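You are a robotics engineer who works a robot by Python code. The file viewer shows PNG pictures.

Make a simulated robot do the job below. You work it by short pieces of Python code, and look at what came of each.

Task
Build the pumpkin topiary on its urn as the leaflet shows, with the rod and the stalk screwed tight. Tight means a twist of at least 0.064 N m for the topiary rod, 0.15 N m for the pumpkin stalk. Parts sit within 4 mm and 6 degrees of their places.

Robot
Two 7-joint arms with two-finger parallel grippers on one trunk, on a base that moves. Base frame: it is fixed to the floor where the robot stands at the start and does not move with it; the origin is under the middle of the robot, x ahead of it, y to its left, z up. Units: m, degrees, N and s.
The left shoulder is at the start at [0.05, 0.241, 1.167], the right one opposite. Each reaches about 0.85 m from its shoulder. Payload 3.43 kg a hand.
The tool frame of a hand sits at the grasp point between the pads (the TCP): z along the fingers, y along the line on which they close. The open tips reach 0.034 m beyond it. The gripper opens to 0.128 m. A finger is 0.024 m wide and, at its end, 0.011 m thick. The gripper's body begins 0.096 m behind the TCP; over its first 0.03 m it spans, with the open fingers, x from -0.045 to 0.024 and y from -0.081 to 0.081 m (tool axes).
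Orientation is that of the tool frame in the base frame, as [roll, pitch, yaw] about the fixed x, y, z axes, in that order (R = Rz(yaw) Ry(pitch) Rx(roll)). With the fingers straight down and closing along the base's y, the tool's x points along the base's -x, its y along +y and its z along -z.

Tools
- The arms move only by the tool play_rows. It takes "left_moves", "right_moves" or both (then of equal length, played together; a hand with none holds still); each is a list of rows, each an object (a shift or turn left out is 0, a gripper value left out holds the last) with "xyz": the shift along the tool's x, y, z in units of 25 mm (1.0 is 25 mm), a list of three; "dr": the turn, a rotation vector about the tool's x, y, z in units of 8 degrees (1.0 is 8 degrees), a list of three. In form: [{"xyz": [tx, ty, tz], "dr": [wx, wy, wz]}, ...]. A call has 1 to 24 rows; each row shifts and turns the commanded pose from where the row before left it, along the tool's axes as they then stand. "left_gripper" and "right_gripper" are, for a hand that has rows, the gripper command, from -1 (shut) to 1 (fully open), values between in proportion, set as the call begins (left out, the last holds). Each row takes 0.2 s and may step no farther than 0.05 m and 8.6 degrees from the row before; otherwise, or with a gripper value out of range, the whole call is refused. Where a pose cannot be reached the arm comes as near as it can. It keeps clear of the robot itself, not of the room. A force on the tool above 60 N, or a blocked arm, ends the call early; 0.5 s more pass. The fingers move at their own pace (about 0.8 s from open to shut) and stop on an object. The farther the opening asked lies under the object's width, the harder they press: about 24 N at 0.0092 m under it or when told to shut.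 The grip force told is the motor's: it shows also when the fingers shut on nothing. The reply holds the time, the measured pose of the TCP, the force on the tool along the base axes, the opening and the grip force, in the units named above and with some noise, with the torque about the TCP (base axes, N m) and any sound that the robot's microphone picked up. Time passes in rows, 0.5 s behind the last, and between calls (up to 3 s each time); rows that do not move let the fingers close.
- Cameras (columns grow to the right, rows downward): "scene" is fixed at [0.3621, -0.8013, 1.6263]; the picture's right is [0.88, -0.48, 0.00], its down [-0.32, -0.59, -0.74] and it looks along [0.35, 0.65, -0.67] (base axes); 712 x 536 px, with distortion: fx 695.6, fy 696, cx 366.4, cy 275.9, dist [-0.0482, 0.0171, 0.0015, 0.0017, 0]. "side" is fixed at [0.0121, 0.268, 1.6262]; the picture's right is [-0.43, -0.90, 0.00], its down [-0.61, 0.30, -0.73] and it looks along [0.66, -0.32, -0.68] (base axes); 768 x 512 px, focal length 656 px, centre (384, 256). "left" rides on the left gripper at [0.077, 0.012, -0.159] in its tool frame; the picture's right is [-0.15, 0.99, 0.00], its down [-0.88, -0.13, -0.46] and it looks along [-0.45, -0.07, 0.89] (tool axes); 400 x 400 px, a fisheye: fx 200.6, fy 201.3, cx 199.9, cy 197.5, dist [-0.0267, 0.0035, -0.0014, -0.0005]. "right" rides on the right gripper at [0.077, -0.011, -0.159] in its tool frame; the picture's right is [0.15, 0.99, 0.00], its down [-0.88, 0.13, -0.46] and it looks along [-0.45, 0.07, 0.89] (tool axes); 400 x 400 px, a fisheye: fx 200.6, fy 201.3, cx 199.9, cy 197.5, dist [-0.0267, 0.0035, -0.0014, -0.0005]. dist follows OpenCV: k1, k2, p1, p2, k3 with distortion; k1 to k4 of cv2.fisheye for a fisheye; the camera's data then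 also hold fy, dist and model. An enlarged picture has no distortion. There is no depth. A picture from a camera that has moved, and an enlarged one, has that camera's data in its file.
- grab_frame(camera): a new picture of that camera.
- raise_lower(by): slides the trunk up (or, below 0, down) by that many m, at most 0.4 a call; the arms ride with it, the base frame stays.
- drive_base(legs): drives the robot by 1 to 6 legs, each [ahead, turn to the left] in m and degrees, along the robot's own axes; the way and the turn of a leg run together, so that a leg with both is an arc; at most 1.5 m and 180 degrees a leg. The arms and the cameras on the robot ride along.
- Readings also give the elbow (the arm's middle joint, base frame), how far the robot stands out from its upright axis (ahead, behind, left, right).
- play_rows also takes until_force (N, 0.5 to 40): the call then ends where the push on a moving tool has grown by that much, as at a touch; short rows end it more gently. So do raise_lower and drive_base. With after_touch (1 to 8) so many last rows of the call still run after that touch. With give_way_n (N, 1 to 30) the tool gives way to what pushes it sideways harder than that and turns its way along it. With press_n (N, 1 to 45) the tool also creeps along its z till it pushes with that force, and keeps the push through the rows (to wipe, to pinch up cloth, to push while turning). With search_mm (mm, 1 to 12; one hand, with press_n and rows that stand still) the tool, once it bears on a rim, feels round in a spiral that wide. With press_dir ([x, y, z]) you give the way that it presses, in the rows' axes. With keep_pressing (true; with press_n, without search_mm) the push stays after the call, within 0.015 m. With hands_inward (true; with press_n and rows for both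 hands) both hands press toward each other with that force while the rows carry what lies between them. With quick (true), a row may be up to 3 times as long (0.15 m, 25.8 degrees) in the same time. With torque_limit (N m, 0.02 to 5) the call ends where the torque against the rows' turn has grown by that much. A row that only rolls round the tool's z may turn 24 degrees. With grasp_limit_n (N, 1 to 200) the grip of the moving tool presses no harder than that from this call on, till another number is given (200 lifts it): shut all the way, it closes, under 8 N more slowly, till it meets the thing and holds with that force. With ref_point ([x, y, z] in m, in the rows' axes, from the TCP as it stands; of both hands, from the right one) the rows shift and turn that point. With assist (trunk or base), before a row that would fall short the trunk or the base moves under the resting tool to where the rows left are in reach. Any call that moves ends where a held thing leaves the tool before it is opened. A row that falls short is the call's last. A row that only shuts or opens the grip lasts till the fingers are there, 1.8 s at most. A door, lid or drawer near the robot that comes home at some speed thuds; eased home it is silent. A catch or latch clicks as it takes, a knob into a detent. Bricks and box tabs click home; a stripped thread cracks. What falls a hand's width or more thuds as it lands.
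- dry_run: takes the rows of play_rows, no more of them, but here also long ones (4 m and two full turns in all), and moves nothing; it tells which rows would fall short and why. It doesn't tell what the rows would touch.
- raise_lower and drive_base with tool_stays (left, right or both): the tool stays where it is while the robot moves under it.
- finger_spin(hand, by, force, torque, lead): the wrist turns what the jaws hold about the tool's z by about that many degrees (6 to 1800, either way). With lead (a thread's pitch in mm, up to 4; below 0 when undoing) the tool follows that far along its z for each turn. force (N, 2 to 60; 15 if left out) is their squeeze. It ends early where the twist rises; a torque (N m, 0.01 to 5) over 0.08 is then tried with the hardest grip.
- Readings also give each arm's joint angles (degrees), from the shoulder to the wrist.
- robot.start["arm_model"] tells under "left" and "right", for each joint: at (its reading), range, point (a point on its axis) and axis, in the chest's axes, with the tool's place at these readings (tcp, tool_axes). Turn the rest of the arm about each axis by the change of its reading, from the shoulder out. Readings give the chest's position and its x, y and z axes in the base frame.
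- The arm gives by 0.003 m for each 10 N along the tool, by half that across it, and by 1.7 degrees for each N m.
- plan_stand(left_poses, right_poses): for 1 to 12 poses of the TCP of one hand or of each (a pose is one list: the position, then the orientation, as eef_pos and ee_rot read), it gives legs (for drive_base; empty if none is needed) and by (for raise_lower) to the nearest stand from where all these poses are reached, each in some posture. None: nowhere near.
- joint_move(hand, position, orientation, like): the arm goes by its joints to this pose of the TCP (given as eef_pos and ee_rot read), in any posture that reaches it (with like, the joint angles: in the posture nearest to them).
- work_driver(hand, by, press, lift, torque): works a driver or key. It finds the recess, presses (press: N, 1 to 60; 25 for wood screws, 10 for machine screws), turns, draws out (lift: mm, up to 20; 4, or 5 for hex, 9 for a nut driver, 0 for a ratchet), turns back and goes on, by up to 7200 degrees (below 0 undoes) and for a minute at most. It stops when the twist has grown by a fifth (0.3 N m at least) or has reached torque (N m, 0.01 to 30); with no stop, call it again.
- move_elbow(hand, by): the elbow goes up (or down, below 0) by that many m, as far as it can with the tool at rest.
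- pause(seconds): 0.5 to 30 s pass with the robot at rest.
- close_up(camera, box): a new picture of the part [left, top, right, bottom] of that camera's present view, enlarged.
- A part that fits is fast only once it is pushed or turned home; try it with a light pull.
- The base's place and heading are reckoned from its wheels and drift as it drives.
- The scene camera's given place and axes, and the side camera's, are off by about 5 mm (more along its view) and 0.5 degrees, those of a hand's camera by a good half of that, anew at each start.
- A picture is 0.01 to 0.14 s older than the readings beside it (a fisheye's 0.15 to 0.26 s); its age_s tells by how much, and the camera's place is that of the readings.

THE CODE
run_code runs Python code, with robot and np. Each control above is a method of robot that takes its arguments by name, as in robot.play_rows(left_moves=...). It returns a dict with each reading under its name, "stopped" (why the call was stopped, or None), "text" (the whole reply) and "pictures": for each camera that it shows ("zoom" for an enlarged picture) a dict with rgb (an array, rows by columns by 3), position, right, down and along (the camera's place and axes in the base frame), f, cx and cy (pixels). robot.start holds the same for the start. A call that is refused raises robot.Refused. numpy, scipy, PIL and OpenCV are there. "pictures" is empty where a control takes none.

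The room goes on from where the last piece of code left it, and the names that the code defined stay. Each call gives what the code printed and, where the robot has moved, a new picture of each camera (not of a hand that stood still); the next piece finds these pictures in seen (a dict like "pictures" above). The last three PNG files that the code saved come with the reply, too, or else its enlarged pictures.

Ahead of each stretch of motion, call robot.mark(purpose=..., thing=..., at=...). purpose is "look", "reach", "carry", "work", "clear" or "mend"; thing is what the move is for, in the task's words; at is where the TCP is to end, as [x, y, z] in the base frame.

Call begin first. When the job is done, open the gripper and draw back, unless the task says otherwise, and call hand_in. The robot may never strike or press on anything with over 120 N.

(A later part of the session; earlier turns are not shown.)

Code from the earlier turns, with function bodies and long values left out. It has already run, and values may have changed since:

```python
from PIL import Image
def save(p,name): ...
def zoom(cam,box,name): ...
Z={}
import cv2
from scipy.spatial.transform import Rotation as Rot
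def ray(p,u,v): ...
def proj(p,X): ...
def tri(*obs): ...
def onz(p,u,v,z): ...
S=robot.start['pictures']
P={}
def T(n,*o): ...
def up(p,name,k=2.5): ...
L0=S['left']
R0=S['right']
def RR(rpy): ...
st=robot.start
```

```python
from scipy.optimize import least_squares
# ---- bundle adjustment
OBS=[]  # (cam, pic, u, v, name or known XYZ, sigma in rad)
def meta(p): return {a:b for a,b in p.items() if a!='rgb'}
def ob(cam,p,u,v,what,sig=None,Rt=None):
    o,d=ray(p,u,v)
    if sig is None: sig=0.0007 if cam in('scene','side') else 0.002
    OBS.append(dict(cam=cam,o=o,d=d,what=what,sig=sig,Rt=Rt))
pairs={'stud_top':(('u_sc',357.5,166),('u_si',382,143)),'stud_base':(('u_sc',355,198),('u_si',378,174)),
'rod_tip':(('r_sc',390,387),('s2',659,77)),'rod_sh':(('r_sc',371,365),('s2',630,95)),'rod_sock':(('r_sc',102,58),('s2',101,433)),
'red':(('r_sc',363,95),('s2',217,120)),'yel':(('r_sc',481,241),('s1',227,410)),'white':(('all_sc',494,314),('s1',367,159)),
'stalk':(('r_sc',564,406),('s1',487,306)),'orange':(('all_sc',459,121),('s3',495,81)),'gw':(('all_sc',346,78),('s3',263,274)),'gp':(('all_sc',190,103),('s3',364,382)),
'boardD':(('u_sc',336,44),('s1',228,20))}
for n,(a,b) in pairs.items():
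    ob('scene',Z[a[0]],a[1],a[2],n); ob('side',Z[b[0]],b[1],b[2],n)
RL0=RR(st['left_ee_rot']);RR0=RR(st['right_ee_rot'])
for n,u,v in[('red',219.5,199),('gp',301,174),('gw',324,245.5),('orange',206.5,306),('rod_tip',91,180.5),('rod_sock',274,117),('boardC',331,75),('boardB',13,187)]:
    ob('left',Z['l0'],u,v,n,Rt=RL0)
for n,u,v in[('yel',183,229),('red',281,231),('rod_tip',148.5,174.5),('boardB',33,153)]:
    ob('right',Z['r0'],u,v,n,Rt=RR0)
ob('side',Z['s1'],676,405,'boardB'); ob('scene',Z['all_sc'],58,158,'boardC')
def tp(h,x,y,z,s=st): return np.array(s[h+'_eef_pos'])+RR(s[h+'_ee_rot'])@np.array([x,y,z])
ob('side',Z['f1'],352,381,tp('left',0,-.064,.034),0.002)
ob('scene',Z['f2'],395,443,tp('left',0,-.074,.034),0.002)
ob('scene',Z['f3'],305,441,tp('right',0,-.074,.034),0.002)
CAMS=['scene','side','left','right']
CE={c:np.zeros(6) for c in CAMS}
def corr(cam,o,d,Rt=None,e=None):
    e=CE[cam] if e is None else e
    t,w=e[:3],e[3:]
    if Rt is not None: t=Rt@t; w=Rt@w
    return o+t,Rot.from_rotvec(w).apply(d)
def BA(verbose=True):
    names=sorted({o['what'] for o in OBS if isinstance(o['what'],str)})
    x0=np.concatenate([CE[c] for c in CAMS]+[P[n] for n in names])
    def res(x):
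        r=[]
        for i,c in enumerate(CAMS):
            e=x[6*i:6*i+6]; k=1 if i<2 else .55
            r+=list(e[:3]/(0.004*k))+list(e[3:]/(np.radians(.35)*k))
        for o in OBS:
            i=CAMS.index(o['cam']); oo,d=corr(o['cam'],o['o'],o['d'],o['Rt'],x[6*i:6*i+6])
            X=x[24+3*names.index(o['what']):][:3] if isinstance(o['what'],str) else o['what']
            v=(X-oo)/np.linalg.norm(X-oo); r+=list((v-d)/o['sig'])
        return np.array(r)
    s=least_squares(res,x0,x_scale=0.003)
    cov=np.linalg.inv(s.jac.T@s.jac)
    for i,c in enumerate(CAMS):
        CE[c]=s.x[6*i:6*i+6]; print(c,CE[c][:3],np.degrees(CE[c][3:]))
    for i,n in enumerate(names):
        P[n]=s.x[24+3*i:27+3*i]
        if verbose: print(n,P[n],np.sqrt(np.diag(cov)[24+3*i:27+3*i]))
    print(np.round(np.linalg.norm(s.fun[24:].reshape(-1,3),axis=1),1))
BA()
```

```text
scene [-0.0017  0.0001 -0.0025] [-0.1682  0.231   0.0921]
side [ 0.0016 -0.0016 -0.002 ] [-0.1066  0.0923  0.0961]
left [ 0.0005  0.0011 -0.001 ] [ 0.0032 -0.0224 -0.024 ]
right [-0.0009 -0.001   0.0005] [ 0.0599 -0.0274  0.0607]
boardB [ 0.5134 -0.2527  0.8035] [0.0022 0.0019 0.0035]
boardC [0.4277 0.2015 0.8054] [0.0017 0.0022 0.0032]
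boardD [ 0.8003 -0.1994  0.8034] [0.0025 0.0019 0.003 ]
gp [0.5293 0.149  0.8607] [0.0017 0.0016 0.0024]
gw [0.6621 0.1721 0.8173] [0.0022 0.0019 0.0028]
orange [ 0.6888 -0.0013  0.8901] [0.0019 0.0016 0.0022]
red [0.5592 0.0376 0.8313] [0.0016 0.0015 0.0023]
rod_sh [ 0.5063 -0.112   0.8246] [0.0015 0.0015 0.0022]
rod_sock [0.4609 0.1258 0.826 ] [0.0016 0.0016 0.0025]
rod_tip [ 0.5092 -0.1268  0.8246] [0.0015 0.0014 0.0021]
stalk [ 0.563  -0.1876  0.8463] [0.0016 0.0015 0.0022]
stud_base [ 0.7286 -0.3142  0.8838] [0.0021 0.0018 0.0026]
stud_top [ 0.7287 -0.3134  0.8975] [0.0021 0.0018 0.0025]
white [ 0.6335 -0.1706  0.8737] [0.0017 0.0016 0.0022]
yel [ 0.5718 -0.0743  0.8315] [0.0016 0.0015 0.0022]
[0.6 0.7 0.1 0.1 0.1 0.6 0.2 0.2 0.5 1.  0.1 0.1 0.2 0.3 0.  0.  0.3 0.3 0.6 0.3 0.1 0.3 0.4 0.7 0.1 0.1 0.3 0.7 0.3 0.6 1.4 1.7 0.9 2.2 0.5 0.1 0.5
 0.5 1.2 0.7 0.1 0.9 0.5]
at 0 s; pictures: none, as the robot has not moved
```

```python
def cp(cam,p,Rt=None):
    q=dict(p); e=CE[cam]; t,w=e[:3],e[3:]
    if Rt is not None: t=Rt@t; w=Rt@w
    Rw=Rot.from_rotvec(w)
    q['position']=np.array(p['position'])+t
    for k in('right','down','along'): q[k]=Rw.apply(np.array(p[k],float))
    return q
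def circ(c,r,z=None,n=48):
    a=np.linspace(0,2*np.pi,n); c=np.array(c,float).copy()
    if z is not None: c[2]=z
    return c+np.stack([r*np.cos(a),r*np.sin(a),0*a],1)
def overlay(p,curves,name,k=1):
    im=np.ascontiguousarray(np.asarray(p['rgb']).astype(np.uint8)).copy()
    if k!=1: im=cv2.resize(im,None,fx=k,fy=k,interpolation=cv2.INTER_CUBIC)
    for c in curves:
        uv=(np.atleast_2d(proj(p,c)))*k
        if len(uv)==1: cv2.drawMarker(im,tuple(int(round(x)) for x in uv[0]),(0,255,255),cv2.MARKER_CROSS,9,1)
        else: cv2.polylines(im,[np.round(uv*16).astype(np.int32)],False,(0,255,255),1,cv2.LINE_AA,4)
    Image.fromarray(im).save(name)
def width(p,a,b,X):
    o,d1=ray(p,*a);o,d2=ray(p,*b); return np.linalg.norm(X-o)*np.linalg.norm(d1-d2)
A=cp('scene',Z['all_sc'])
print('orange',width(A,(380,165),(545,165),P['orange']-[0,0,.04]))
print('white',width(A,(422,350),(571,350),P['white']-[0,0,.035]))
print('gp',width(A,(147,130),(246,130),P['gp']-[0,0,.027]))
print('gw',width(A,(276,88),(418,76),P['gw']))
B=cp('scene',Z['r_sc'])
print('red',width(B,(258,118),(470,92),P['red']))
print('yel',width(B,(392,258),(571,240),P['yel']))
print('stalk',width(B,(539,425),(596,425),P['stalk']),width(B,(530,470),(613,465),P['stalk']-[0,0,.04]))
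C=cp('side',Z['s2'])
print('rod',width(C,(134,391),(151,421),P['rod_sock']),width(C,(380,233),(398,262),(P['rod_sock']+P['rod_sh'])/2),'hole',width(C,(197,120),(237,120),P['red']))
U=cp('scene',Z['u_sc'])
print('urn',width(U,(149,205),(562,215),P['stud_base']),width(U,(162,365),(517,365),P['stud_base']-[0,0,.075]),width(U,(345,190),(366,190),P['stud_base']))
D=cp('side',Z['s1'])
print('whole',width(D,(342,159),(393,159),P['white']))
zb=0.8045
overlay(cp('side',Z['s3']),[circ(P['gw'],.055,zb),circ(P['gw'],.055,zb+.010),circ(P['red'],.047,P['red'][2]-.012),circ(P['red'],.047,P['red'][2]-.003),circ(P['orange'],.057,.847),circ(P['gp'],.036,.832)],'a.png',1.5)
overlay(D,[circ(P['yel'],.037,P['yel'][2]-.012),circ(P['yel'],.037,P['yel'][2]-.003),circ(P['white'],.046,.839),circ(P['stalk'],.017,zb),circ(P['stalk'],.011)],'b.png',1.5)
overlay(cp('side',Z['u_si']),[circ(P['stud_base'],.06),circ(P['stud_base'],.055,.798),circ(P['stud_base'],.055,.808),circ(P['stud_base'],.028,.818)],'c.png',1.5)
```

```text
orange 0.12253241233613002
white 0.09916099426513411
gp 0.07488320225183284
gw 0.11648512438265393
red 0.09689287234591686
yel 0.07729803614395646
stalk 0.022645373627485102 0.03393014220243027
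rod 0.011566059823785056 0.012115468681684402 hole 0.015062225685406608
urn 0.12440523090941262 0.1127349711807077 0.00634498237972788
whole 0.02077646445077956
at 0 s; pictures: a.png, b.png, c.png
```

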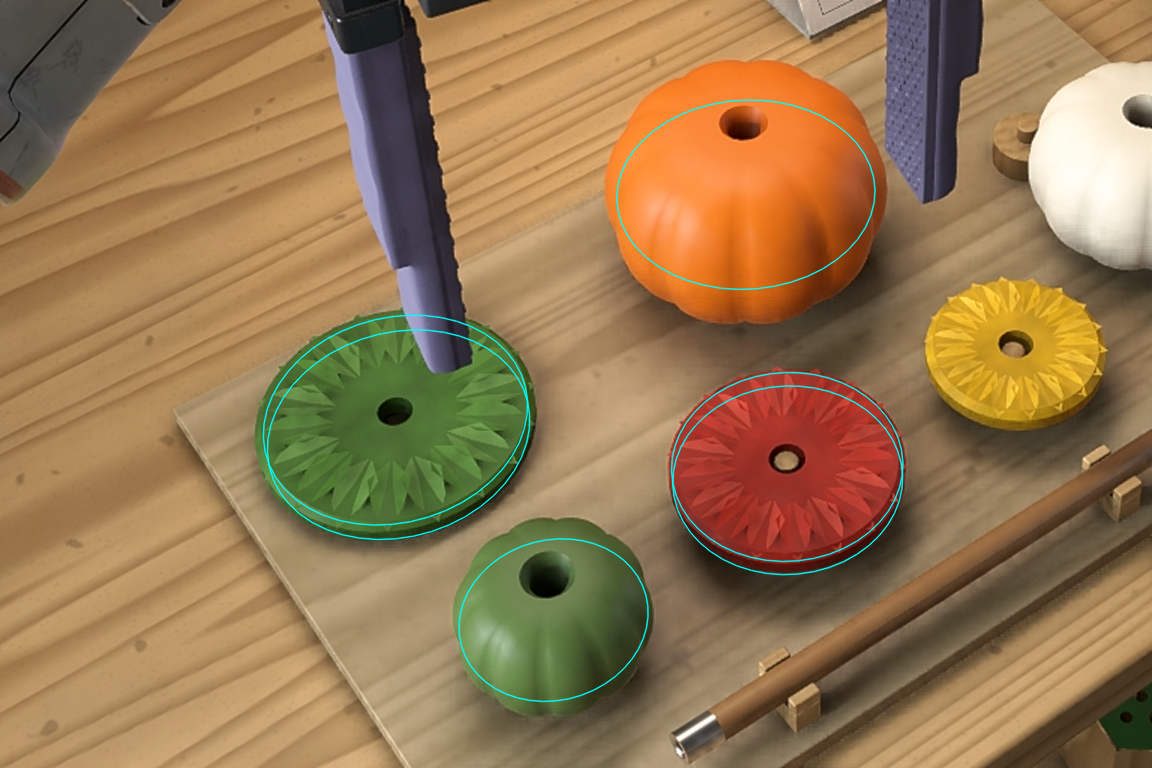

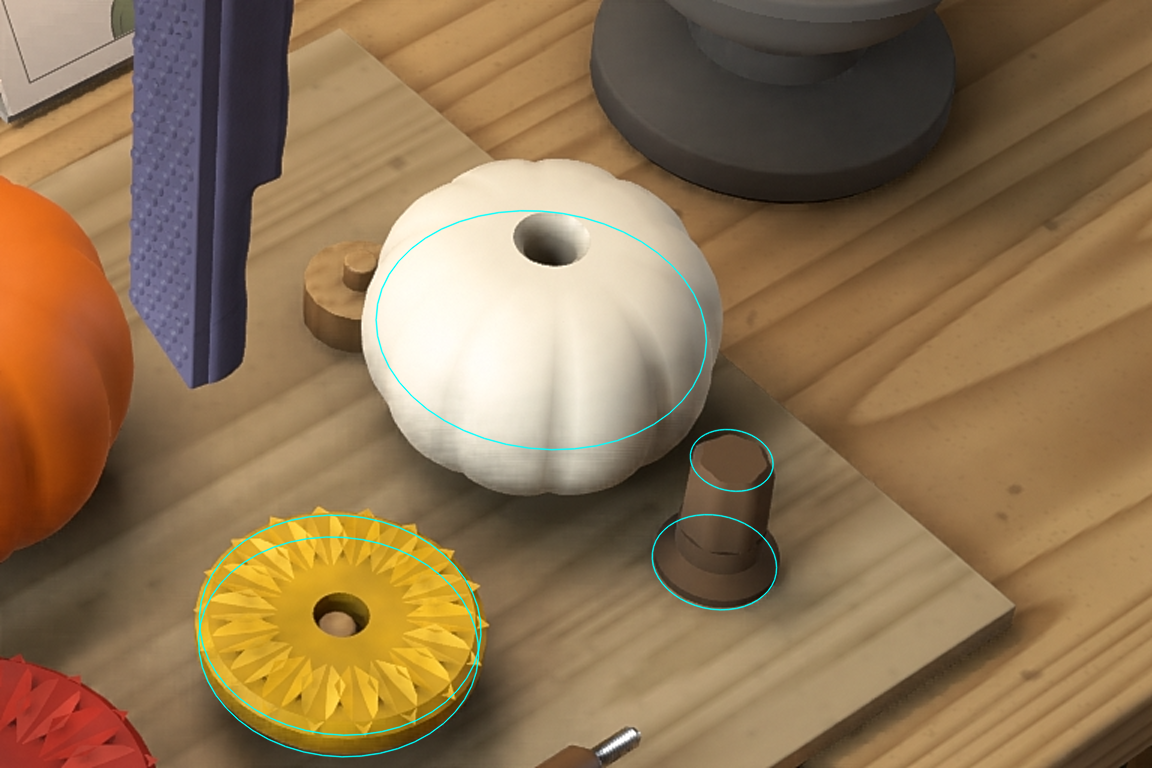

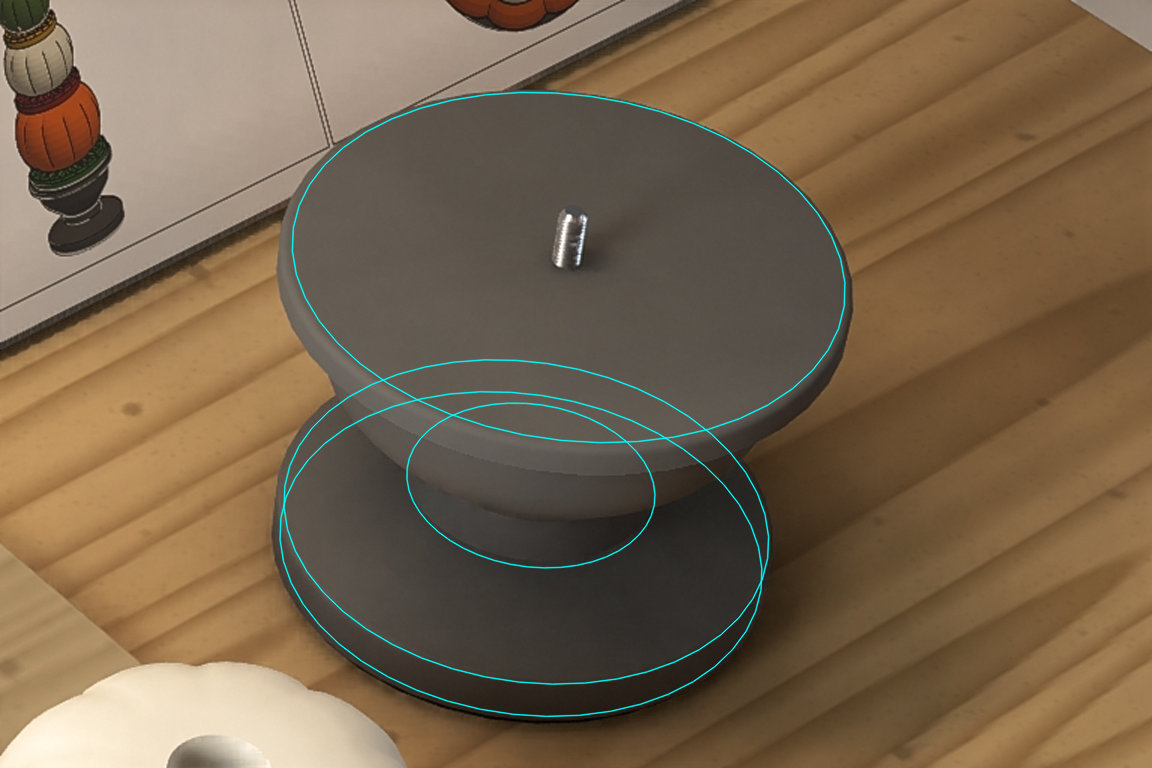

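```python
AM=robot.start['arm_model']
def fk(h,q,full=False):
    m=AM[h]; R=np.eye(3); t=np.zeros(3); pts=[]
    for i in range(7):
        a=np.array(m['axis'][i]);a=a/np.linalg.norm(a);p=np.array(m['point'][i])
        pts.append(R@p+t)
        Ri=cv2.Rodrigues(a*np.radians(q[i]-m['at'][i]))[0]
        t=R@(p-Ri@p)+t; R=R@Ri
    X=R@np.array(m['tcp'])+t; Rt=R@np.array(m['tool_axes']).T
    return (X,Rt,pts) if full else (X,Rt)
def Rz(a): return Rot.from_euler('z',a,degrees=True).as_matrix()
def ori(th,az):
    # fingers lean th from straight down toward azimuth az; camera (tool x) on the upper/forward side
    t=np.radians(th); z=np.array([np.sin(t),0,-np.cos(t)]); x=np.array([np.cos(t),0,np.sin(t)])
    return Rz(az)@np.stack([x,np.cross(z,x),z],1)
def ik(h,X,R,base,q0=None,cz=1.165):
    Rb=Rz(base[2]); Xc=Rb.T@(np.array(X)-[base[0],base[1],cz]); Rc=Rb.T@R
    lo,hi=np.array(AM[h]['range']).T; mid=(lo+hi)/2
    q0=np.array(AM[h]['at'] if q0 is None else q0,float)
    def r(q):
        x,Rt=fk(h,q)
        return np.concatenate([(x-Xc)*1000,Rot.from_matrix(Rt@Rc.T).as_rotvec()*200,((q-mid)/(hi-lo)*2)**3*0.5])
    s=least_squares(r,np.clip(q0,lo+.1,hi-.1),bounds=(lo,hi),max_nfev=80)
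    el=Rb@fk(h,s.x,True)[2][3]+[base[0],base[1],cz]
    return s.x,np.linalg.norm(s.fun[:6]),np.min(np.minimum(s.x-lo,hi-s.x)),el
PSI=10.75; eu=Rz(PSI)[:,0]; ev=Rz(PSI)[:,1]
rd=(P['rod_sh']-P['rod_sock']);rd[2]=0;rd/=np.linalg.norm(rd)
Ux=P['stud_base']
def at(X,R,off): return np.array(X)-R@np.array(off)
tasks=[]
R=ori(-20,PSI-90);tasks.append(('left','rodpick',at(P['rod_sock']+rd*.075,R,[0,0,.022]),R))
R=ori(70,-45);tasks.append(('left','rodplace',at(Ux+[0,0,.09],R,[0,0,.022]),R))
for n,az,z in[('gw',-55,.806),('orange',-45,.847),('red',-45,.82),('white',-45,.84),('yel',-45,.82),('gp',-45,.832)]:
    R=ori(45,az);tasks.append(('left',n,at([*P[n][:2],z],R,[0,0,.025]),R))
R=ori(45,-45)
tasks.append(('left','top',at([*Ux[:2],1.2],R,[0,0,.02]),R));tasks.append(('left','bot',at([*Ux[:2],.886],R,[0,0,.03]),R))
R=ori(72,-30);tasks.append(('left','neck',at([*Ux[:2],.825],R,[0,0,.02]),R))
for az in(180,90,0):
    tasks.append(('right','rodtop',[*Ux[:2],1.13],ori(0,az)))
tasks.append(('right','stalktop',[*Ux[:2],1.21],ori(0,180)))
tasks.append(('right','stalkpick',[*P['stalk'][:2],.85],ori(0,180)))
for ub,vb in[(.15,-.30),(.17,-.27)]:
    b=eu*ub+ev*vb; base=[b[0],b[1],PSI]; print('base',base)
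    for h,n,X,R in tasks:
        q,e,m,el=ik(h,X,R,base,q0=[60,40,-40,60,0,30,0] if h=='left' else [100,40,70,70,60,90,0])
        print(h,n,np.round(q),round(e,1),round(m),el)
```

```text
base [np.float64(0.20332477046144684), np.float64(-0.2667565139163427), 10.75]
left rodpick [-40. 147. -13. 135. 164.   5.  72.] 128.4 0 [0.3526 0.1828 1.3497]
left rodplace [  45.   18.  -60.  110. -151.   45.   21.] 0.0 13 [0.4076 0.0966 0.9583]
left gw [ 46.  64. -58.  71. -59.  61. -80.] 0.0 54 [0.2708 0.2674 1.0669]
left orange [ 52.  61. -66. 105. -94.  41. -23.] 0.0 39 [0.2913 0.2625 1.0681]
left red [ 20.  84. -51. 122. -87.  27. -35.] 0.0 22 [0.1788 0.286  1.1232]
left white [  43.   43.  -66.  123. -136.   54.   17.] 0.0 21 [0.3343 0.2072 0.996 ]
left yel [  21.   64.  -50.  130. -126.   42.    1.] 0.0 14 [0.2216 0.2598 1.0318]
left gp [ 23.  97. -57. 109. -37.  32. -84.] 0.0 35 [0.1518 0.2843 1.188 ]
left top [115.  11. -81.  85. -84.  63.  24.] 0.0 34 [0.4731 0.0726 1.2963]
left bot [  75.   16.  -90.   98. -130.   50.   36.] 0.0 34 [0.4839 0.0977 1.0868]
left neck [  43.   16.  -86.   95.  -24.  -41. -104.] 0.0 39 [0.399  0.0811 0.9426]
right rodtop [138. -23. 147.  63.  43.  95. 172.] 46.5 0 [ 0.4802 -0.3464  1.3681]
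right rodtop [154. -23. 147. 125.  93.  63. 172.] 203.8 0 [ 0.4167 -0.3585  1.4177]
right rodtop [135. -23. 147.  57.  41.  98.  -1.] 43.0 0 [ 0.4886 -0.3448  1.3589]
right stalktop [145. -23. 147.  59.  41. 100. 172.] 35.8 0 [ 0.4531 -0.3515  1.3928]
right stalkpick [ 90. -23. 147.  42.  60.  91. 172.] 189.4 0 [ 0.5613 -0.331   1.1497]
base [np.float64(0.217378057335695), np.float64(-0.23355252126440273), 10.75]
left rodpick [  -8.  -23.  -14.  134.  125.  115. -111.] 28.6 0 [ 0.2246 -0.1146  0.8817]
left rodplace [  46.   14.  -64.  110. -157.   48.   28.] 0.0 7 [0.432  0.1103 0.9585]
left gw [ 42.  67. -58.  81. -60.  55. -75.] 0.0 60 [0.2672 0.3055 1.0717]
left orange [  50.   60.  -67.  111. -103.   41.  -13.] 0.0 33 [0.3078 0.2927 1.0618]
left red [  15.   82.  -48.  128. -102.   26.  -19.] 0.0 16 [0.1921 0.3178 1.1143]
left white [  42.   39.  -68.  125. -142.   58.   23.] 0.0 19 [0.3606 0.2212 0.9816]
left yel [  17.   59.  -48.  134. -135.   48.    7.] 0.0 10 [0.2372 0.2771 1.0027]
left gp [ 23.  99. -60. 117. -40.  25. -81.] 0.0 27 [0.1613 0.3157 1.1973]
left top [116.   7. -82.  84. -85.  63.  29.] 0.0 30 [0.4895 0.0828 1.3055]
left bot [  76.   11.  -92.   98. -133.   51.   43.] 0.0 31 [0.5086 0.1061 1.0917]
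left neck [  40.   11.  -86.   94.  -25.  -44. -106.] 0.0 34 [0.4119 0.0876 0.9313]
right rodtop [141. -23. 147.  69.  40.  93. 171.] 41.2 0 [ 0.4821 -0.3155  1.3799]
right rodtop [157. -23. 147. 129.  91.  59. 172.] 189.7 0 [ 0.4154 -0.3282  1.4259]
right rodtop [141. -23. 147.  69.  40.  93.  -9.] 41.2 0 [ 0.4821 -0.3155  1.3799]
right stalktop [148. -23. 147.  64.  38.  99. 172.] 24.0 0 [ 0.4546 -0.3207  1.4023]
right stalkpick [ 94. -23. 147.  51.  59.  91. 172.] 191.1 0 [ 0.5757 -0.2977  1.1662]
at 0 s; pictures: none, as the robot has not moved
```

```python
rng=np.random.default_rng(0)
def ikm(h,X,R,base,cz=1.165,n=6):
    out=[]
    seeds=[[90,40,-70,90,-70,70,q7] for q7 in(-110,0,110)]+[[20,60,-30,110,0,0,q7] for q7 in(-110,0,110)]
    for s in seeds[:n]:
        o=ik(h,X,R,base,s,cz); out.append(o)
    out.sort(key=lambda o:(round(o[1]),-o[2])); return out[0]
for ub,vb,hd in[(.15,-.30,PSI),(.12,-.30,PSI),(.15,-.22,PSI)]:
    b=eu*ub+ev*vb; base=[b[0],b[1],hd]; print('base',base)
    for h,n,X,R in tasks:
        if n in('rodpick','rodtop','stalktop','stalkpick','rodplace','top','bot','neck'):
            q,e,m,el=ikm(h,X,R,base)
            print(h,n,np.round(q),round(e,1),round(m),el)
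    for th in(0,-10):
        R=ori(th,PSI-90);q,e,m,el=ikm('left',at(P['rod_sock']+rd*.075,R,[0,0,.022]),R,base);print('rodpick',th,np.round(q),round(e,1),round(m),el)
R=ori(-20,PSI-90);q,e,m,el=ikm('left',at(P['rod_sock']+rd*.075,R,[0,0,.022]),R,[0,0,0]);print('rodpick at start',np.round(q),round(e,1),round(m),el)
```

```text
base [np.float64(0.20332477046144684), np.float64(-0.2667565139163427), 10.75]
left rodpick [  93.   46. -115.  129. -105.   91.   -6.] 0.0 15 [0.3909 0.2302 1.1698]
left rodplace [  79.   24.  -97.  110.   12.  -32. -108.] 0.0 34 [0.4667 0.1404 1.1068]
left top [115.  11. -81.  85. -84.  63.  24.] 0.0 34 [0.4731 0.0726 1.2963]
left bot [  87.   14. -103.   98.   53.  -40. -133.] 0.0 37 [0.4957 0.0935 1.1448]
left neck [  44.   16.  -88.   95.  -24.  -41. -102.] 0.0 39 [0.4041 0.0824 0.9477]
right rodtop [ 123.   25. -105.   75.  -61.   97. -121.] 0.0 18 [ 0.5603 -0.5586  1.3175]
right rodtop [ 124.   24. -107.   75.  -60.   96.  -32.] 0.0 19 [ 0.5576 -0.5576  1.3224]
right rodtop [ 124.   24. -107.   75.  -60.   96.   58.] 0.0 19 [ 0.5576 -0.5576  1.3225]
right stalktop [ 130.   19. -107.   61.  -55.  106. -128.] 0.0 9 [ 0.5413 -0.5306  1.354 ]
right stalkpick [  86.   12. -100.  102.   84.  -80.  102.] 0.0 35 [ 0.6068 -0.48    1.1409]
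rodpick 0 [ 45.  65. -58. 131.  70. -94. 150.] 0.0 13 [0.2666 0.2684 1.0675]
rodpick -10 [  86.   58. -104.  131. -106.   88.  -15.] 0.0 13 [0.3358 0.2618 1.1462]
base [np.float64(0.17385125852968156), np.float64(-0.2723522349966047), 10.75]
left rodpick [  94.   45. -114.  123. -104.   90.  -11.] 0.0 21 [0.3679 0.2196 1.1714]
left rodplace [  81.   23.  -99.  103.   14.  -27. -108.] 0.0 41 [0.4428 0.1295 1.1186]
left top [114.   9. -82.  78. -83.  63.  18.] 0.0 32 [0.4493 0.0576 1.291 ]
left bot [  76.   14.  -90.   91. -124.   46.   30.] 0.0 37 [0.4586 0.0858 1.0926]
left neck [  47.   15.  -87.   90.  -22.  -37. -101.] 0.0 38 [0.3877 0.0731 0.9584]
right rodtop [ 121.   21. -105.   65.  -63.   99. -126.] 0.0 16 [ 0.5388 -0.5409  1.3116]
right rodtop [ 122.   20. -108.   65.  -61.   98.  -37.] 0.0 17 [ 0.5362 -0.5399  1.3166]
right rodtop [ 122.   20. -108.   65.  -61.   98.   53.] 0.0 17 [ 0.5361 -0.5398  1.3167]
right stalktop [ 127.   14. -107.   50.  -57.  108. -134.] 0.0 7 [ 0.5211 -0.5069  1.345 ]
right stalkpick [  89.   11. -103.   96.  -93.   77.  -83.] 0.0 34 [ 0.5778 -0.4799  1.1546]
rodpick 0 [ 63.  64. -76. 125.  74. -88. 150.] 0.0 19 [0.2633 0.2653 1.0992]
rodpick -10 [  87.   56. -104.  125. -105.   87.  -19.] 0.0 19 [0.319  0.2503 1.1496]
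base [np.float64(0.18840284758074807), np.float64(-0.18816048209830194), 10.75]
left rodpick [  97.   28. -117.  123.  -96.   87.    5.] 0.0 21 [0.4453 0.2371 1.1891]
left rodplace [  78.   10.  -96.   98.   13.  -36. -108.] 0.0 33 [0.4827 0.1463 1.098 ]
left top [117.  -3. -84.  70. -83.  61.  24.] 0.0 20 [0.4685 0.0735 1.3068]
left bot [  79.    1.  -94.   85. -128.   47.   41.] 0.0 24 [0.4942 0.1003 1.104 ]
left neck [  45.    1.  -88.   82.  -24.  -43. -102.] 0.0 24 [0.4106 0.0854 0.9455]
right rodtop [ 124.   35. -106.   78.  -64.  100. -128.] 0.0 15 [ 0.5323 -0.5341  1.3068]
right rodtop [ 125.   35. -108.   78.  -63.   99.  -39.] 0.0 16 [ 0.5297 -0.5331  1.3121]
right rodtop [ 125.   35. -108.   78.  -63.   99.   51.] 0.0 16 [ 0.5297 -0.5331  1.3121]
right stalktop [ 131.   29. -109.   65.  -58.  107. -134.] 0.0 8 [ 0.5186 -0.5048  1.3462]
right stalkpick [  89.   26. -104.  113.  -97.   77.  -81.] 0.0 31 [ 0.5865 -0.4791  1.1557]
rodpick 0 [  83.   51. -100.  130. -104.   81.  -10.] 0.0 14 [0.3533 0.3223 1.1359]
rodpick -10 [  91.   40. -110.  127. -101.   84.   -1.] 0.0 17 [0.4039 0.2858 1.1641]
rodpick at start [  90.   -0. -110.   68.  -87.   92.  -12.] 0.0 23 [0.3598 0.2205 1.1585]
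at 0 s; pictures: none, as the robot has not moved
```

```python
from scipy.spatial.transform import Slerp
from scipy.ndimage import gaussian_filter1d
last=robot.start
def pose(h,s=None):
    s=last if s is None else s
    return np.array(s[h+'_eef_pos'],float),RR(s[h+'_ee_rot'])
def gcmd(w): return float(np.clip(2*w/0.128-1,-1,1))
def dense(p0,R0,wps,step,rstep,blend):
    Ps=[p0]+[np.array(w[0],float) for w in wps]; Rs=[R0]+[w[1] for w in wps]
    L=[max(np.linalg.norm(Ps[i+1]-Ps[i])/step,np.degrees(Rot.from_matrix(Rs[i].T@Rs[i+1]).magnitude())/rstep,1e-3) for i in range(len(wps))]
    s=np.concatenate([[0],np.cumsum(L)]); ss=np.linspace(0,s[-1],601)
    X=np.stack([np.interp(ss,s,np.array(Ps)[:,k]) for k in range(3)],1)
    Q=Slerp(s,Rot.from_matrix(np.array(Rs)))(ss).as_quat()
    for i in range(1,len(Q)):
        if Q[i]@Q[i-1]<0: Q[i]*=-1
    if blend and len(wps)>1:
        sg=blend*600/s[-1]
        def sm(A):
            B=np.concatenate([2*A[0]-A[:0:-1],A,2*A[-1]-A[-2::-1]]); return gaussian_filter1d(B,sg,axis=0)[600:1201]
        X=sm(X);Q=sm(Q)
    return X,Q,s[-1]
def mkrows(h,wps,n=None,step=0.035,rstep=7.,blend=0.5,start=None):
    p0,R0=pose(h) if start is None else start
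    X,Q,Ln=dense(p0,R0,wps,step,rstep,blend)
    if n is None: n=int(min(24,np.ceil(Ln)+(1 if Ln>1 else 0)))
    w=np.ones(n)
    if n>2: w[0]=w[-1]=0.55
    idx=np.round(np.cumsum(w)/w.sum()*600).astype(int)
    rows=[];p,R=p0,R0
    for i in idx:
        Rn=Rot.from_quat(Q[i]).as_matrix()
        rows.append({'xyz':(R.T@(X[i]-p)/.025).tolist(),'dr':(np.degrees(Rot.from_matrix(R.T@Rn).as_rotvec())/8).tolist()})
        p,R=X[i],Rn
    return rows
def show(r,hands=('left','right')):
    print('t',r['clock'],'stopped:',r['stopped'],'chest',r['chest position'])
    for h in hands:
        print(h,r[h+'_eef_pos'],r[h+'_ee_rot'],'F',r[h+'_ft_force'],'T',r[h+'_ft_torque'],'open',r[h+'_opening'],r[h+'_grip_force'],'q',r[h+'_joint angles'])
    known=set(robot.start.keys())
    for l in r['text'].split('\n'):
        if l.split(':')[0] not in known: print('  >',l)
def do(fn,hands=('left','right'),**k):
    global last
    r=getattr(robot,fn)(**k); last=r; show(r,hands); return r
ZR={'xyz':[0,0,0]}
def go(h,wps,w=None,n=None,step=.035,rstep=7.,blend=.5,hold=0,dry=False,**k):
    rows=mkrows(h,wps,n,step,rstep,blend)+[ZR]*hold
    a={h+'_moves':rows}
    if dry: print(len(rows),robot.dry_run(**a)['text']); return
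    if w is not None: a[h+'_gripper']=gcmd(w)
    return do('play_rows',(h,),**a,**k)
Rrp=ori(-20,PSI-90)
G=P['rod_sock']+rd*.075; G[2]=.8253
Trp=at(G,Rrp,[0,0,.022])
go('left',[(Trp+[0,0,.06],Rrp)],dry=True)
go('left',[(Trp+[0,0,.06],Rrp),(Trp,Rrp)],dry=True)
```

```text
16 every row is in reach
18 every row is in reach
at 0 s; pictures: scene, side
```

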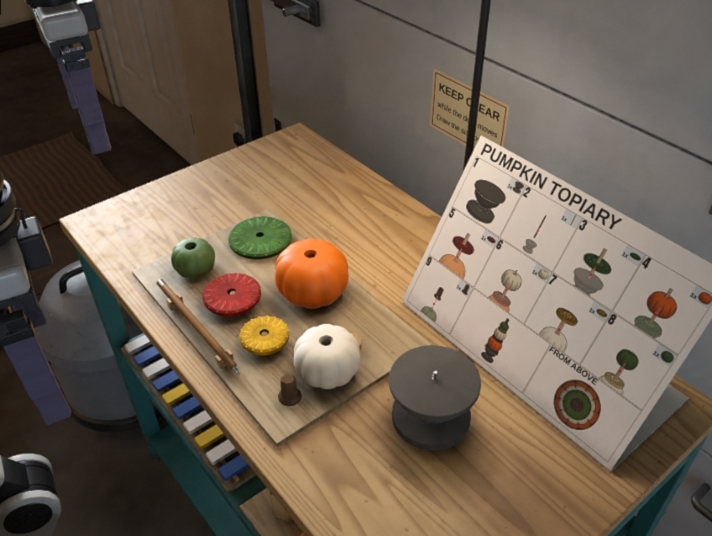

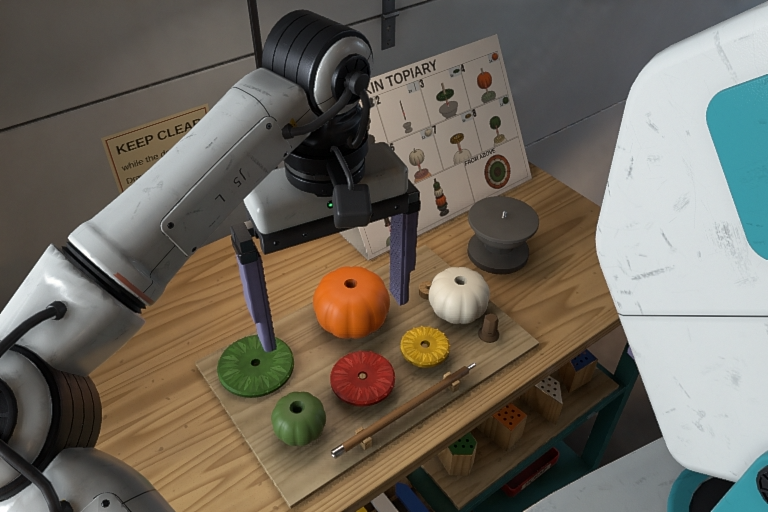

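```python
robot.mark(purpose='reach',thing='topiary rod',at=Trp.tolist())
r=go('left',[(Trp+[0,0,.06],Rrp)],w=.030)
print(Trp+[0,0,.06],Rot.from_matrix(Rrp).as_euler('xyz',degrees=True))
def grab(cam):
    global last
    r=robot.grab_frame(camera=cam); return r
g=grab('left'); print(g.keys())
up(g['pictures']['left'],'a.png')
```

```text
t 3.6 stopped: None chest [-0.0006, -0.0005, 1.1655]
left [0.4771, 0.0441, 0.9054] [179.9, 19.9, -79.1] F [0.3, -0.4, 0.0] T [0.01, -0.03, 0.0] open 0.0303 0.0 q [100.5, -0.6, -113.9, 70.4, -75.6, 91.1, -12.7]
  > left joints allow a turn about the tool's z of: [160.0, -190.0]
[0.4763 0.0448 0.906 ] [180.    20.   -79.25]
dict_keys(['stopped', 'text', 'taken', 'pictures'])
at 4 s; pictures: scene, left, side, a.png
```

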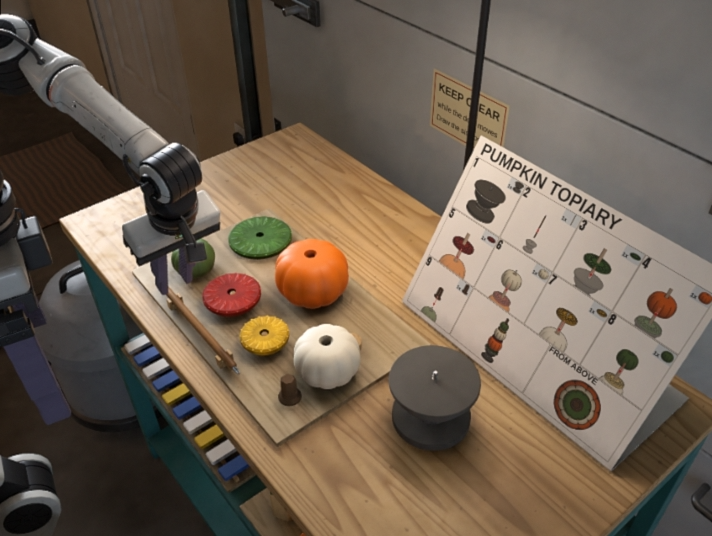

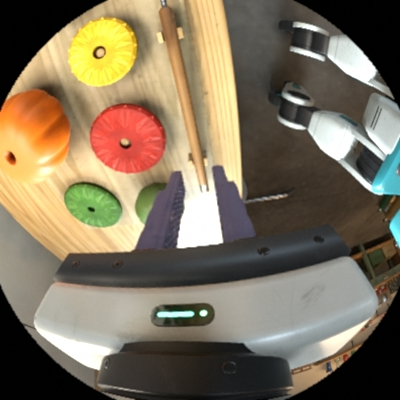

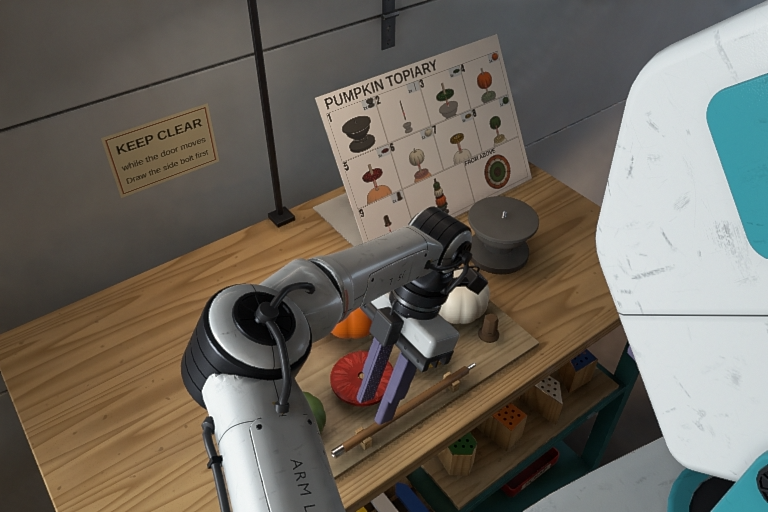

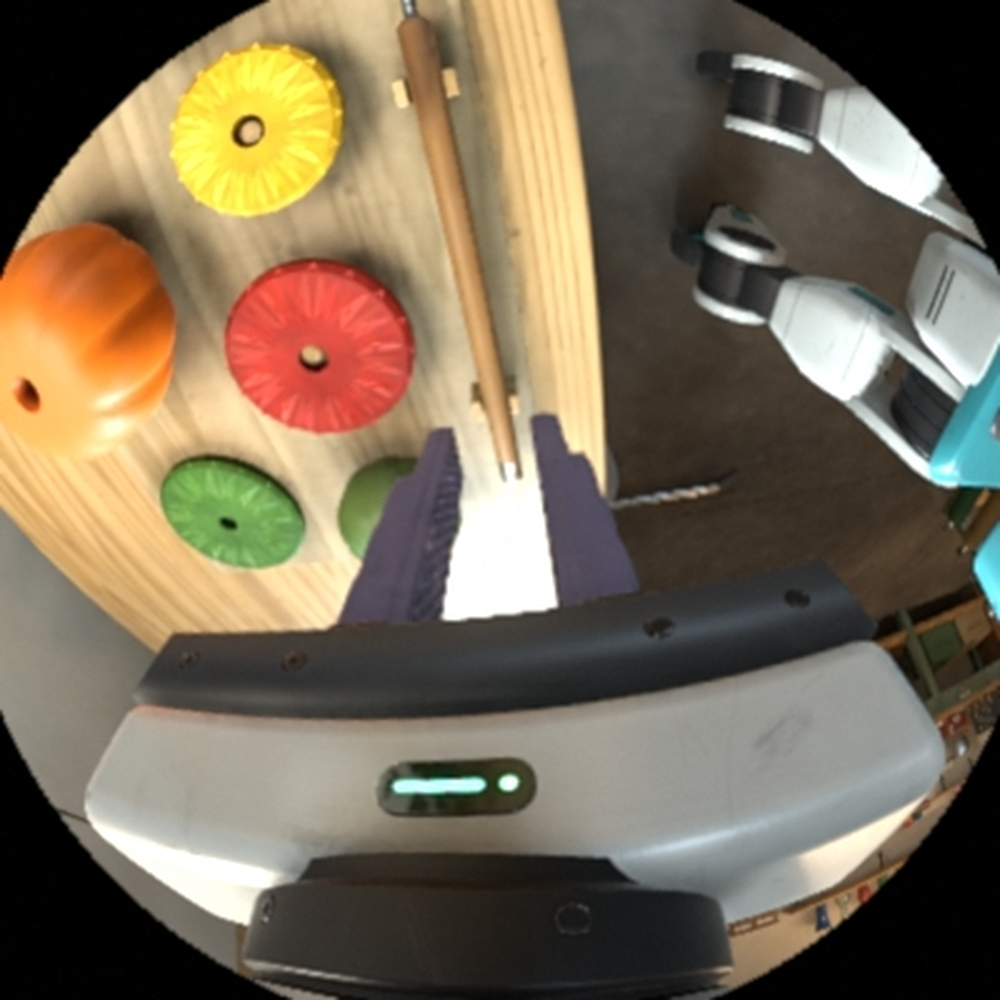

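```python
def zat(cam,X,half,name=None,pic=None):
    pic=pic or robot.grab_frame(camera=cam)['pictures'][cam]
    u,v=proj(pic,X); H,W=pic['rgb'].shape[:2]
    box=[int(max(0,u-half)),int(max(0,v-half)),int(min(W,u+half)),int(min(H,v+half))]
    p=robot.close_up(camera=cam,box=box)['pictures']['zoom']
    if name: save(p,name)
    return p
def draw(p,curves,k=1,col=(0,255,255)):
    im=np.ascontiguousarray(np.asarray(p['rgb']).astype(np.uint8)).copy()
    if k!=1: im=cv2.resize(im,None,fx=k,fy=k,interpolation=cv2.INTER_CUBIC)
    for c in curves:
        uv=(np.atleast_2d(proj(p,c)))*k
        if len(uv)==1: cv2.drawMarker(im,tuple(int(round(x)) for x in uv[0]),col,cv2.MARKER_CROSS,9,1)
        else: cv2.polylines(im,[np.round(uv*16).astype(np.int32)],False,col,1,cv2.LINE_AA,4)
    return im
def mosaic(ims,name,cols=3):
    H=max(i.shape[0] for i in ims);W=max(i.shape[1] for i in ims);rows=-(-len(ims)//cols)
    M=np.zeros((H*rows,W*min(cols,len(ims)),3),np.uint8)
    for k,i in enumerate(ims): M[k//cols*H:k//cols*H+i.shape[0],k%cols*W:k%cols*W+i.shape[1]]=i
    Image.fromarray(M).save(name)
pL,RL=pose('left'); s1=last
ims=[]
for n in['yel','red','gw','orange','rod_sock','rod_sh']:
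    Z['l1'+n]=zat('left',P[n],33); q=cp('left',Z['l1'+n],RL)
    print(n,proj(q,P[n]))
    ims.append(draw(q,[P[n]]+([circ(P[n],.0075 if n!='orange' else .0104)] if n[:3]!='rod' else [])))
mosaic(ims,'a.png')
def fing(h,s=None):
    s=last if s is None else s
    w=s[h+'_opening']/2
    return [np.array([tp(h,x,sy*w,z,s) for x,z in[(-.012,-.02),(-.012,.034),(.012,.034),(.012,-.02)]]) for sy in(-1,1)]
Z['f4']=zat('side',tp('left',0,0,.02,last),43);Z['f5']=zat('scene',tp('left',0,0,.02,last),45)
mosaic([draw(cp('side',Z['f4']),fing('left')),draw(cp('scene',Z['f5']),fing('left'))],'b.png')
```

```text
yel [330.0696 251.9398]
red [225.2765 225.4834]
gw [230.0933 194.1505]
orange [160.513  223.6832]
rod_sock [199.5934 201.6646]
rod_sh [214.7242 141.2118]
at 4 s; pictures: a.png, b.png
```

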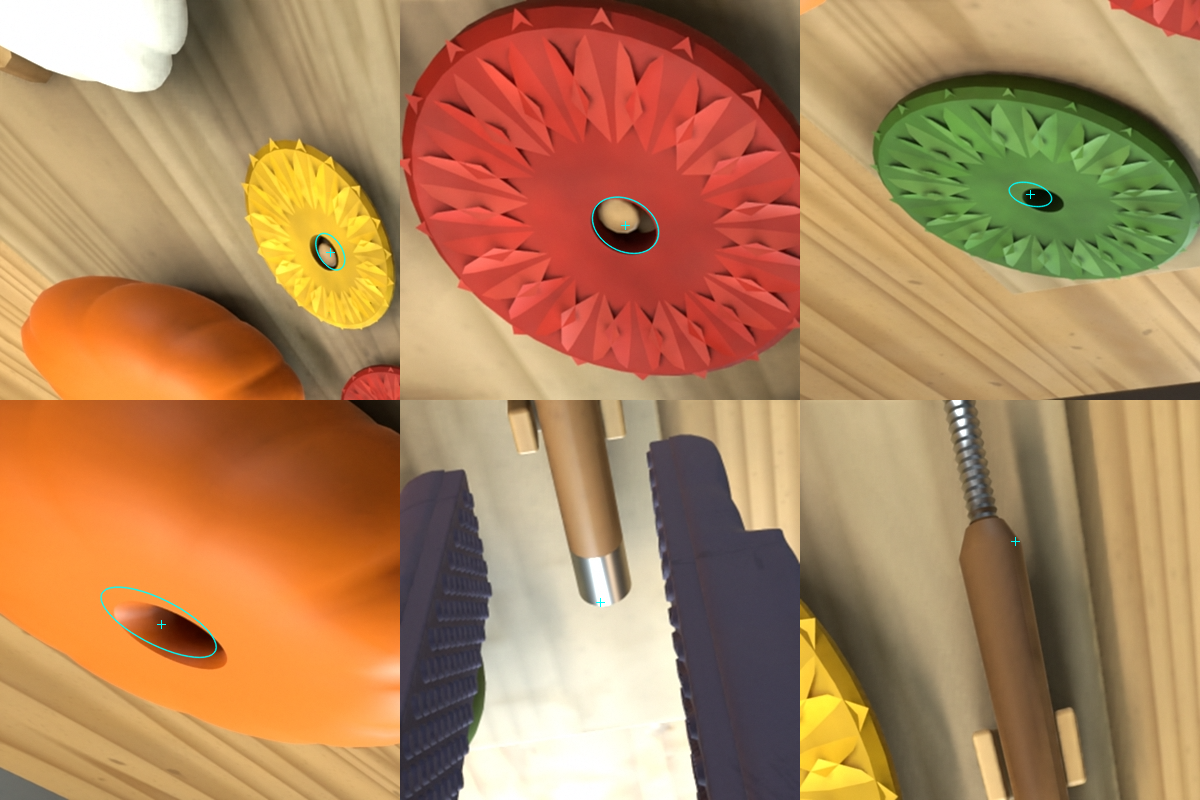

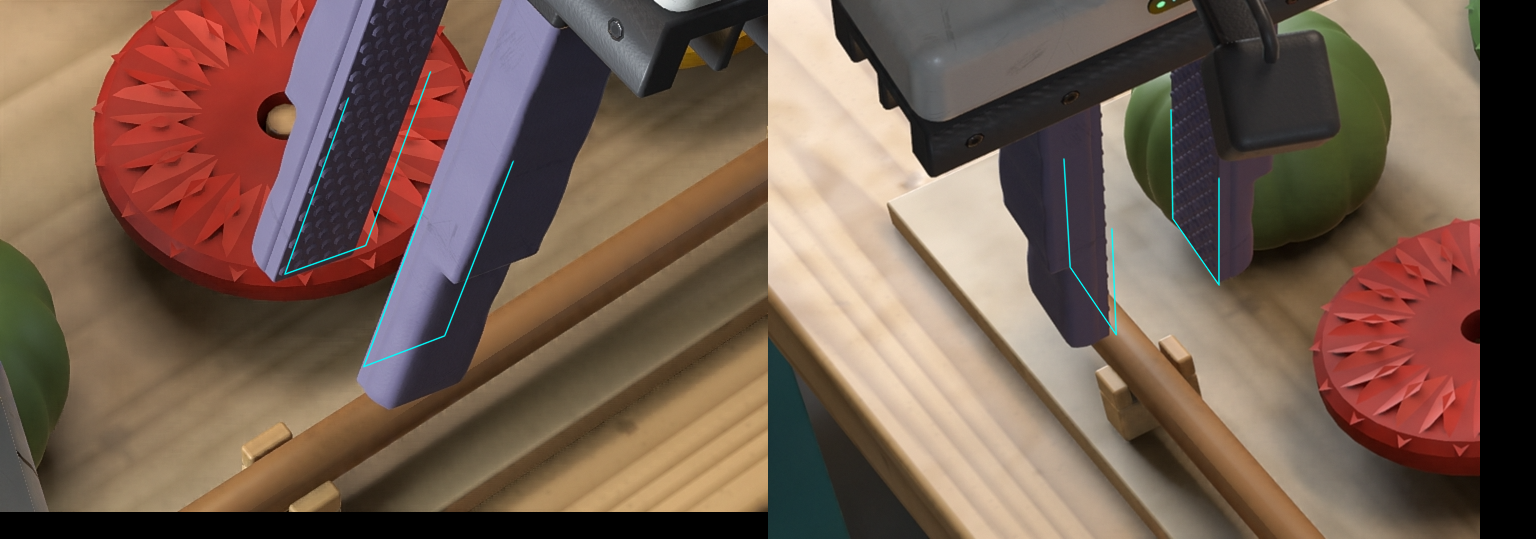

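```python
for n,u,v,s in[('yel',324,252,.0015),('red',225,226,.0015),('gw',242,199,.0015),('orange',170,236,.002),('rod_sock',205,189,.002),('rod_sh',184,122,.003)]:
    ob('left',Z['l1'+n],u,v,n,s,RL)
ob('side',Z['f4'],320,260,tp('left',0,-.0155,.034,s1),0.001)
ob('scene',Z['f5'],1196-768,250,tp('left',0,-.0155,.034,s1),0.001)
BA()
print(meta(Z['l1yel']),meta(g['pictures']['left']))
```

```text
scene [-0.0001  0.0014 -0.0017] [-0.3275 -0.07    0.4752]
side [-0.0004  0.0002 -0.0021] [-0.5147  0.0736  0.3556]
left [ 0.0012  0.0039 -0.002 ] [ 0.3642 -0.0819  0.329 ]
right [-0.0019 -0.0015  0.0003] [ 0.1221 -0.0967  0.0407]
boardB [ 0.5119 -0.2531  0.8094] [0.0016 0.0015 0.0026]
boardC [0.4274 0.2007 0.8041] [0.0009 0.0014 0.0021]
boardD [ 0.8005 -0.1996  0.8075] [0.0015 0.0013 0.002 ]
gp [0.5286 0.1476 0.8612] [0.0008 0.0007 0.0014]
gw [0.6592 0.1711 0.8198] [0.0009 0.001  0.0013]
orange [ 0.6876 -0.0015  0.8925] [0.001  0.0008 0.0012]
red [0.5585 0.0359 0.8327] [0.0006 0.0007 0.0012]
rod_sh [ 0.5082 -0.1145  0.8263] [0.0008 0.0007 0.0013]
rod_sock [0.4601 0.1236 0.8252] [0.0006 0.0007 0.0011]
rod_tip [ 0.5095 -0.1287  0.8268] [0.0008 0.0008 0.0013]
stalk [ 0.5638 -0.1892  0.8491] [0.001  0.001  0.0014]
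stud_base [ 0.7293 -0.3144  0.8881] [0.0014 0.0013 0.0018]
stud_top [ 0.7294 -0.3136  0.9018] [0.0014 0.0013 0.0018]
white [ 0.634  -0.1716  0.8766] [0.001  0.001  0.0014]
yel [ 0.5727 -0.076   0.8336] [0.0008 0.0007 0.0013]
[0.5 0.6 0.1 0.1 0.7 0.3 1.8 1.7 1.7 0.2 0.3 0.4 0.7 1.2 0.  0.  0.2 0.2 1.  0.6 1.7 0.5 0.7 0.5 0.2 0.2 0.3 0.1 1.8 1.1 1.  2.5 0.1 3.4 0.7 0.7 0.9
 1.  2.1 0.1 0.3 0.7 1.3 0.9 0.5 1.8 1.1 2.1 2.6 0.8 0.5]
{'position': array([ 0.4897, -0.0804,  1.0293]), 'right': array([-0.9972, -0.0535,  0.0515]), 'down': array([0.0008, 0.6861, 0.7275]), 'along': array([-0.0742,  0.7255, -0.6842]), 'f': 227.5, 'cx': 487.6, 'cy': 487.6, 'age_s': 0.204} {'position': array([ 0.4897, -0.0804,  1.0293]), 'right': array([-0.9972, -0.0535,  0.0515]), 'down': array([0.0008, 0.6861, 0.7275]), 'along': array([-0.0742,  0.7255, -0.6842]), 'f': 200.6, 'cx': 199.9, 'cy': 197.5, 'fy': 201.3, 'dist': array([-0.0267,  0.0035, -0.0014, -0.0005]), 'model': 'fisheye', 'age_s': 0.204}
at 4 s; pictures: none, as the robot has not moved
```

```python
G=np.array([0.4750,0.0510,0.8255])
Trp=at(G,Rrp,[0,0,.022])
r=go('left',[(Trp,Rrp)],step=.02)
r=do('play_rows',('left',),left_moves=[ZR],left_gripper=-1)
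pL,RL=pose('left'); s2=last
g=grab('left'); up(g['pictures']['left'],'a.png')
c=g['pictures']['left']; print(RL.T@(c['position']-pL),RL.T@c['right'],RL.T@c['along'])
c=S['left']; p0,R0_=pose('left',st); print(R0_.T@(c['position']-p0),R0_.T@c['right'],R0_.T@c['along'])
c=Z['l1yel']; p0,R0_=pose('left',s1); print(R0_.T@(c['position']-p0),R0_.T@c['right'],R0_.T@c['along'])
```

```text
t 4.8 stopped: None chest [-0.0006, -0.0005, 1.1655]
left [0.4747, 0.0454, 0.8462] [180.0, 20.0, -79.1] F [0.3, 0.2, 0.2] T [0.0, -0.04, -0.04] open 0.0303 0.0 q [94.2, -2.3, -117.0, 67.5, -79.2, 86.4, -12.4]
  > left joints allow a turn about the tool's z of: [160.0, -190.0]
t 5.6 stopped: None chest [-0.0006, -0.0005, 1.1655]
left [0.4747, 0.0456, 0.8462] [180.0, 19.9, -79.1] F [0.3, -0.2, 1.1] T [-0.02, 0.01, 0.01] open 0.0117 23.4 q [94.3, -2.2, -117.0, 67.6, -79.3, 86.4, -12.3]
  > left_mean force: [-0.17, 0.0, 0.04]
  > right_mean force: [-0.16, -0.02, -0.03]
  > left joints allow a turn about the tool's z of: [160.0, -190.0]
[ 0.0777  0.01   -0.1598] [-0.1461  0.9892 -0.0002] [-0.4516 -0.0666  0.8897]
[ 0.077   0.0119 -0.1595] [-0.1451  0.9894 -0.0007] [-0.4508 -0.0654  0.8902]
[ 0.075   0.0114 -0.1589] [-0.1454  0.9893 -0.0004] [-0.4502 -0.0659  0.8905]
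at 6 s; pictures: scene, left, side, a.png
```

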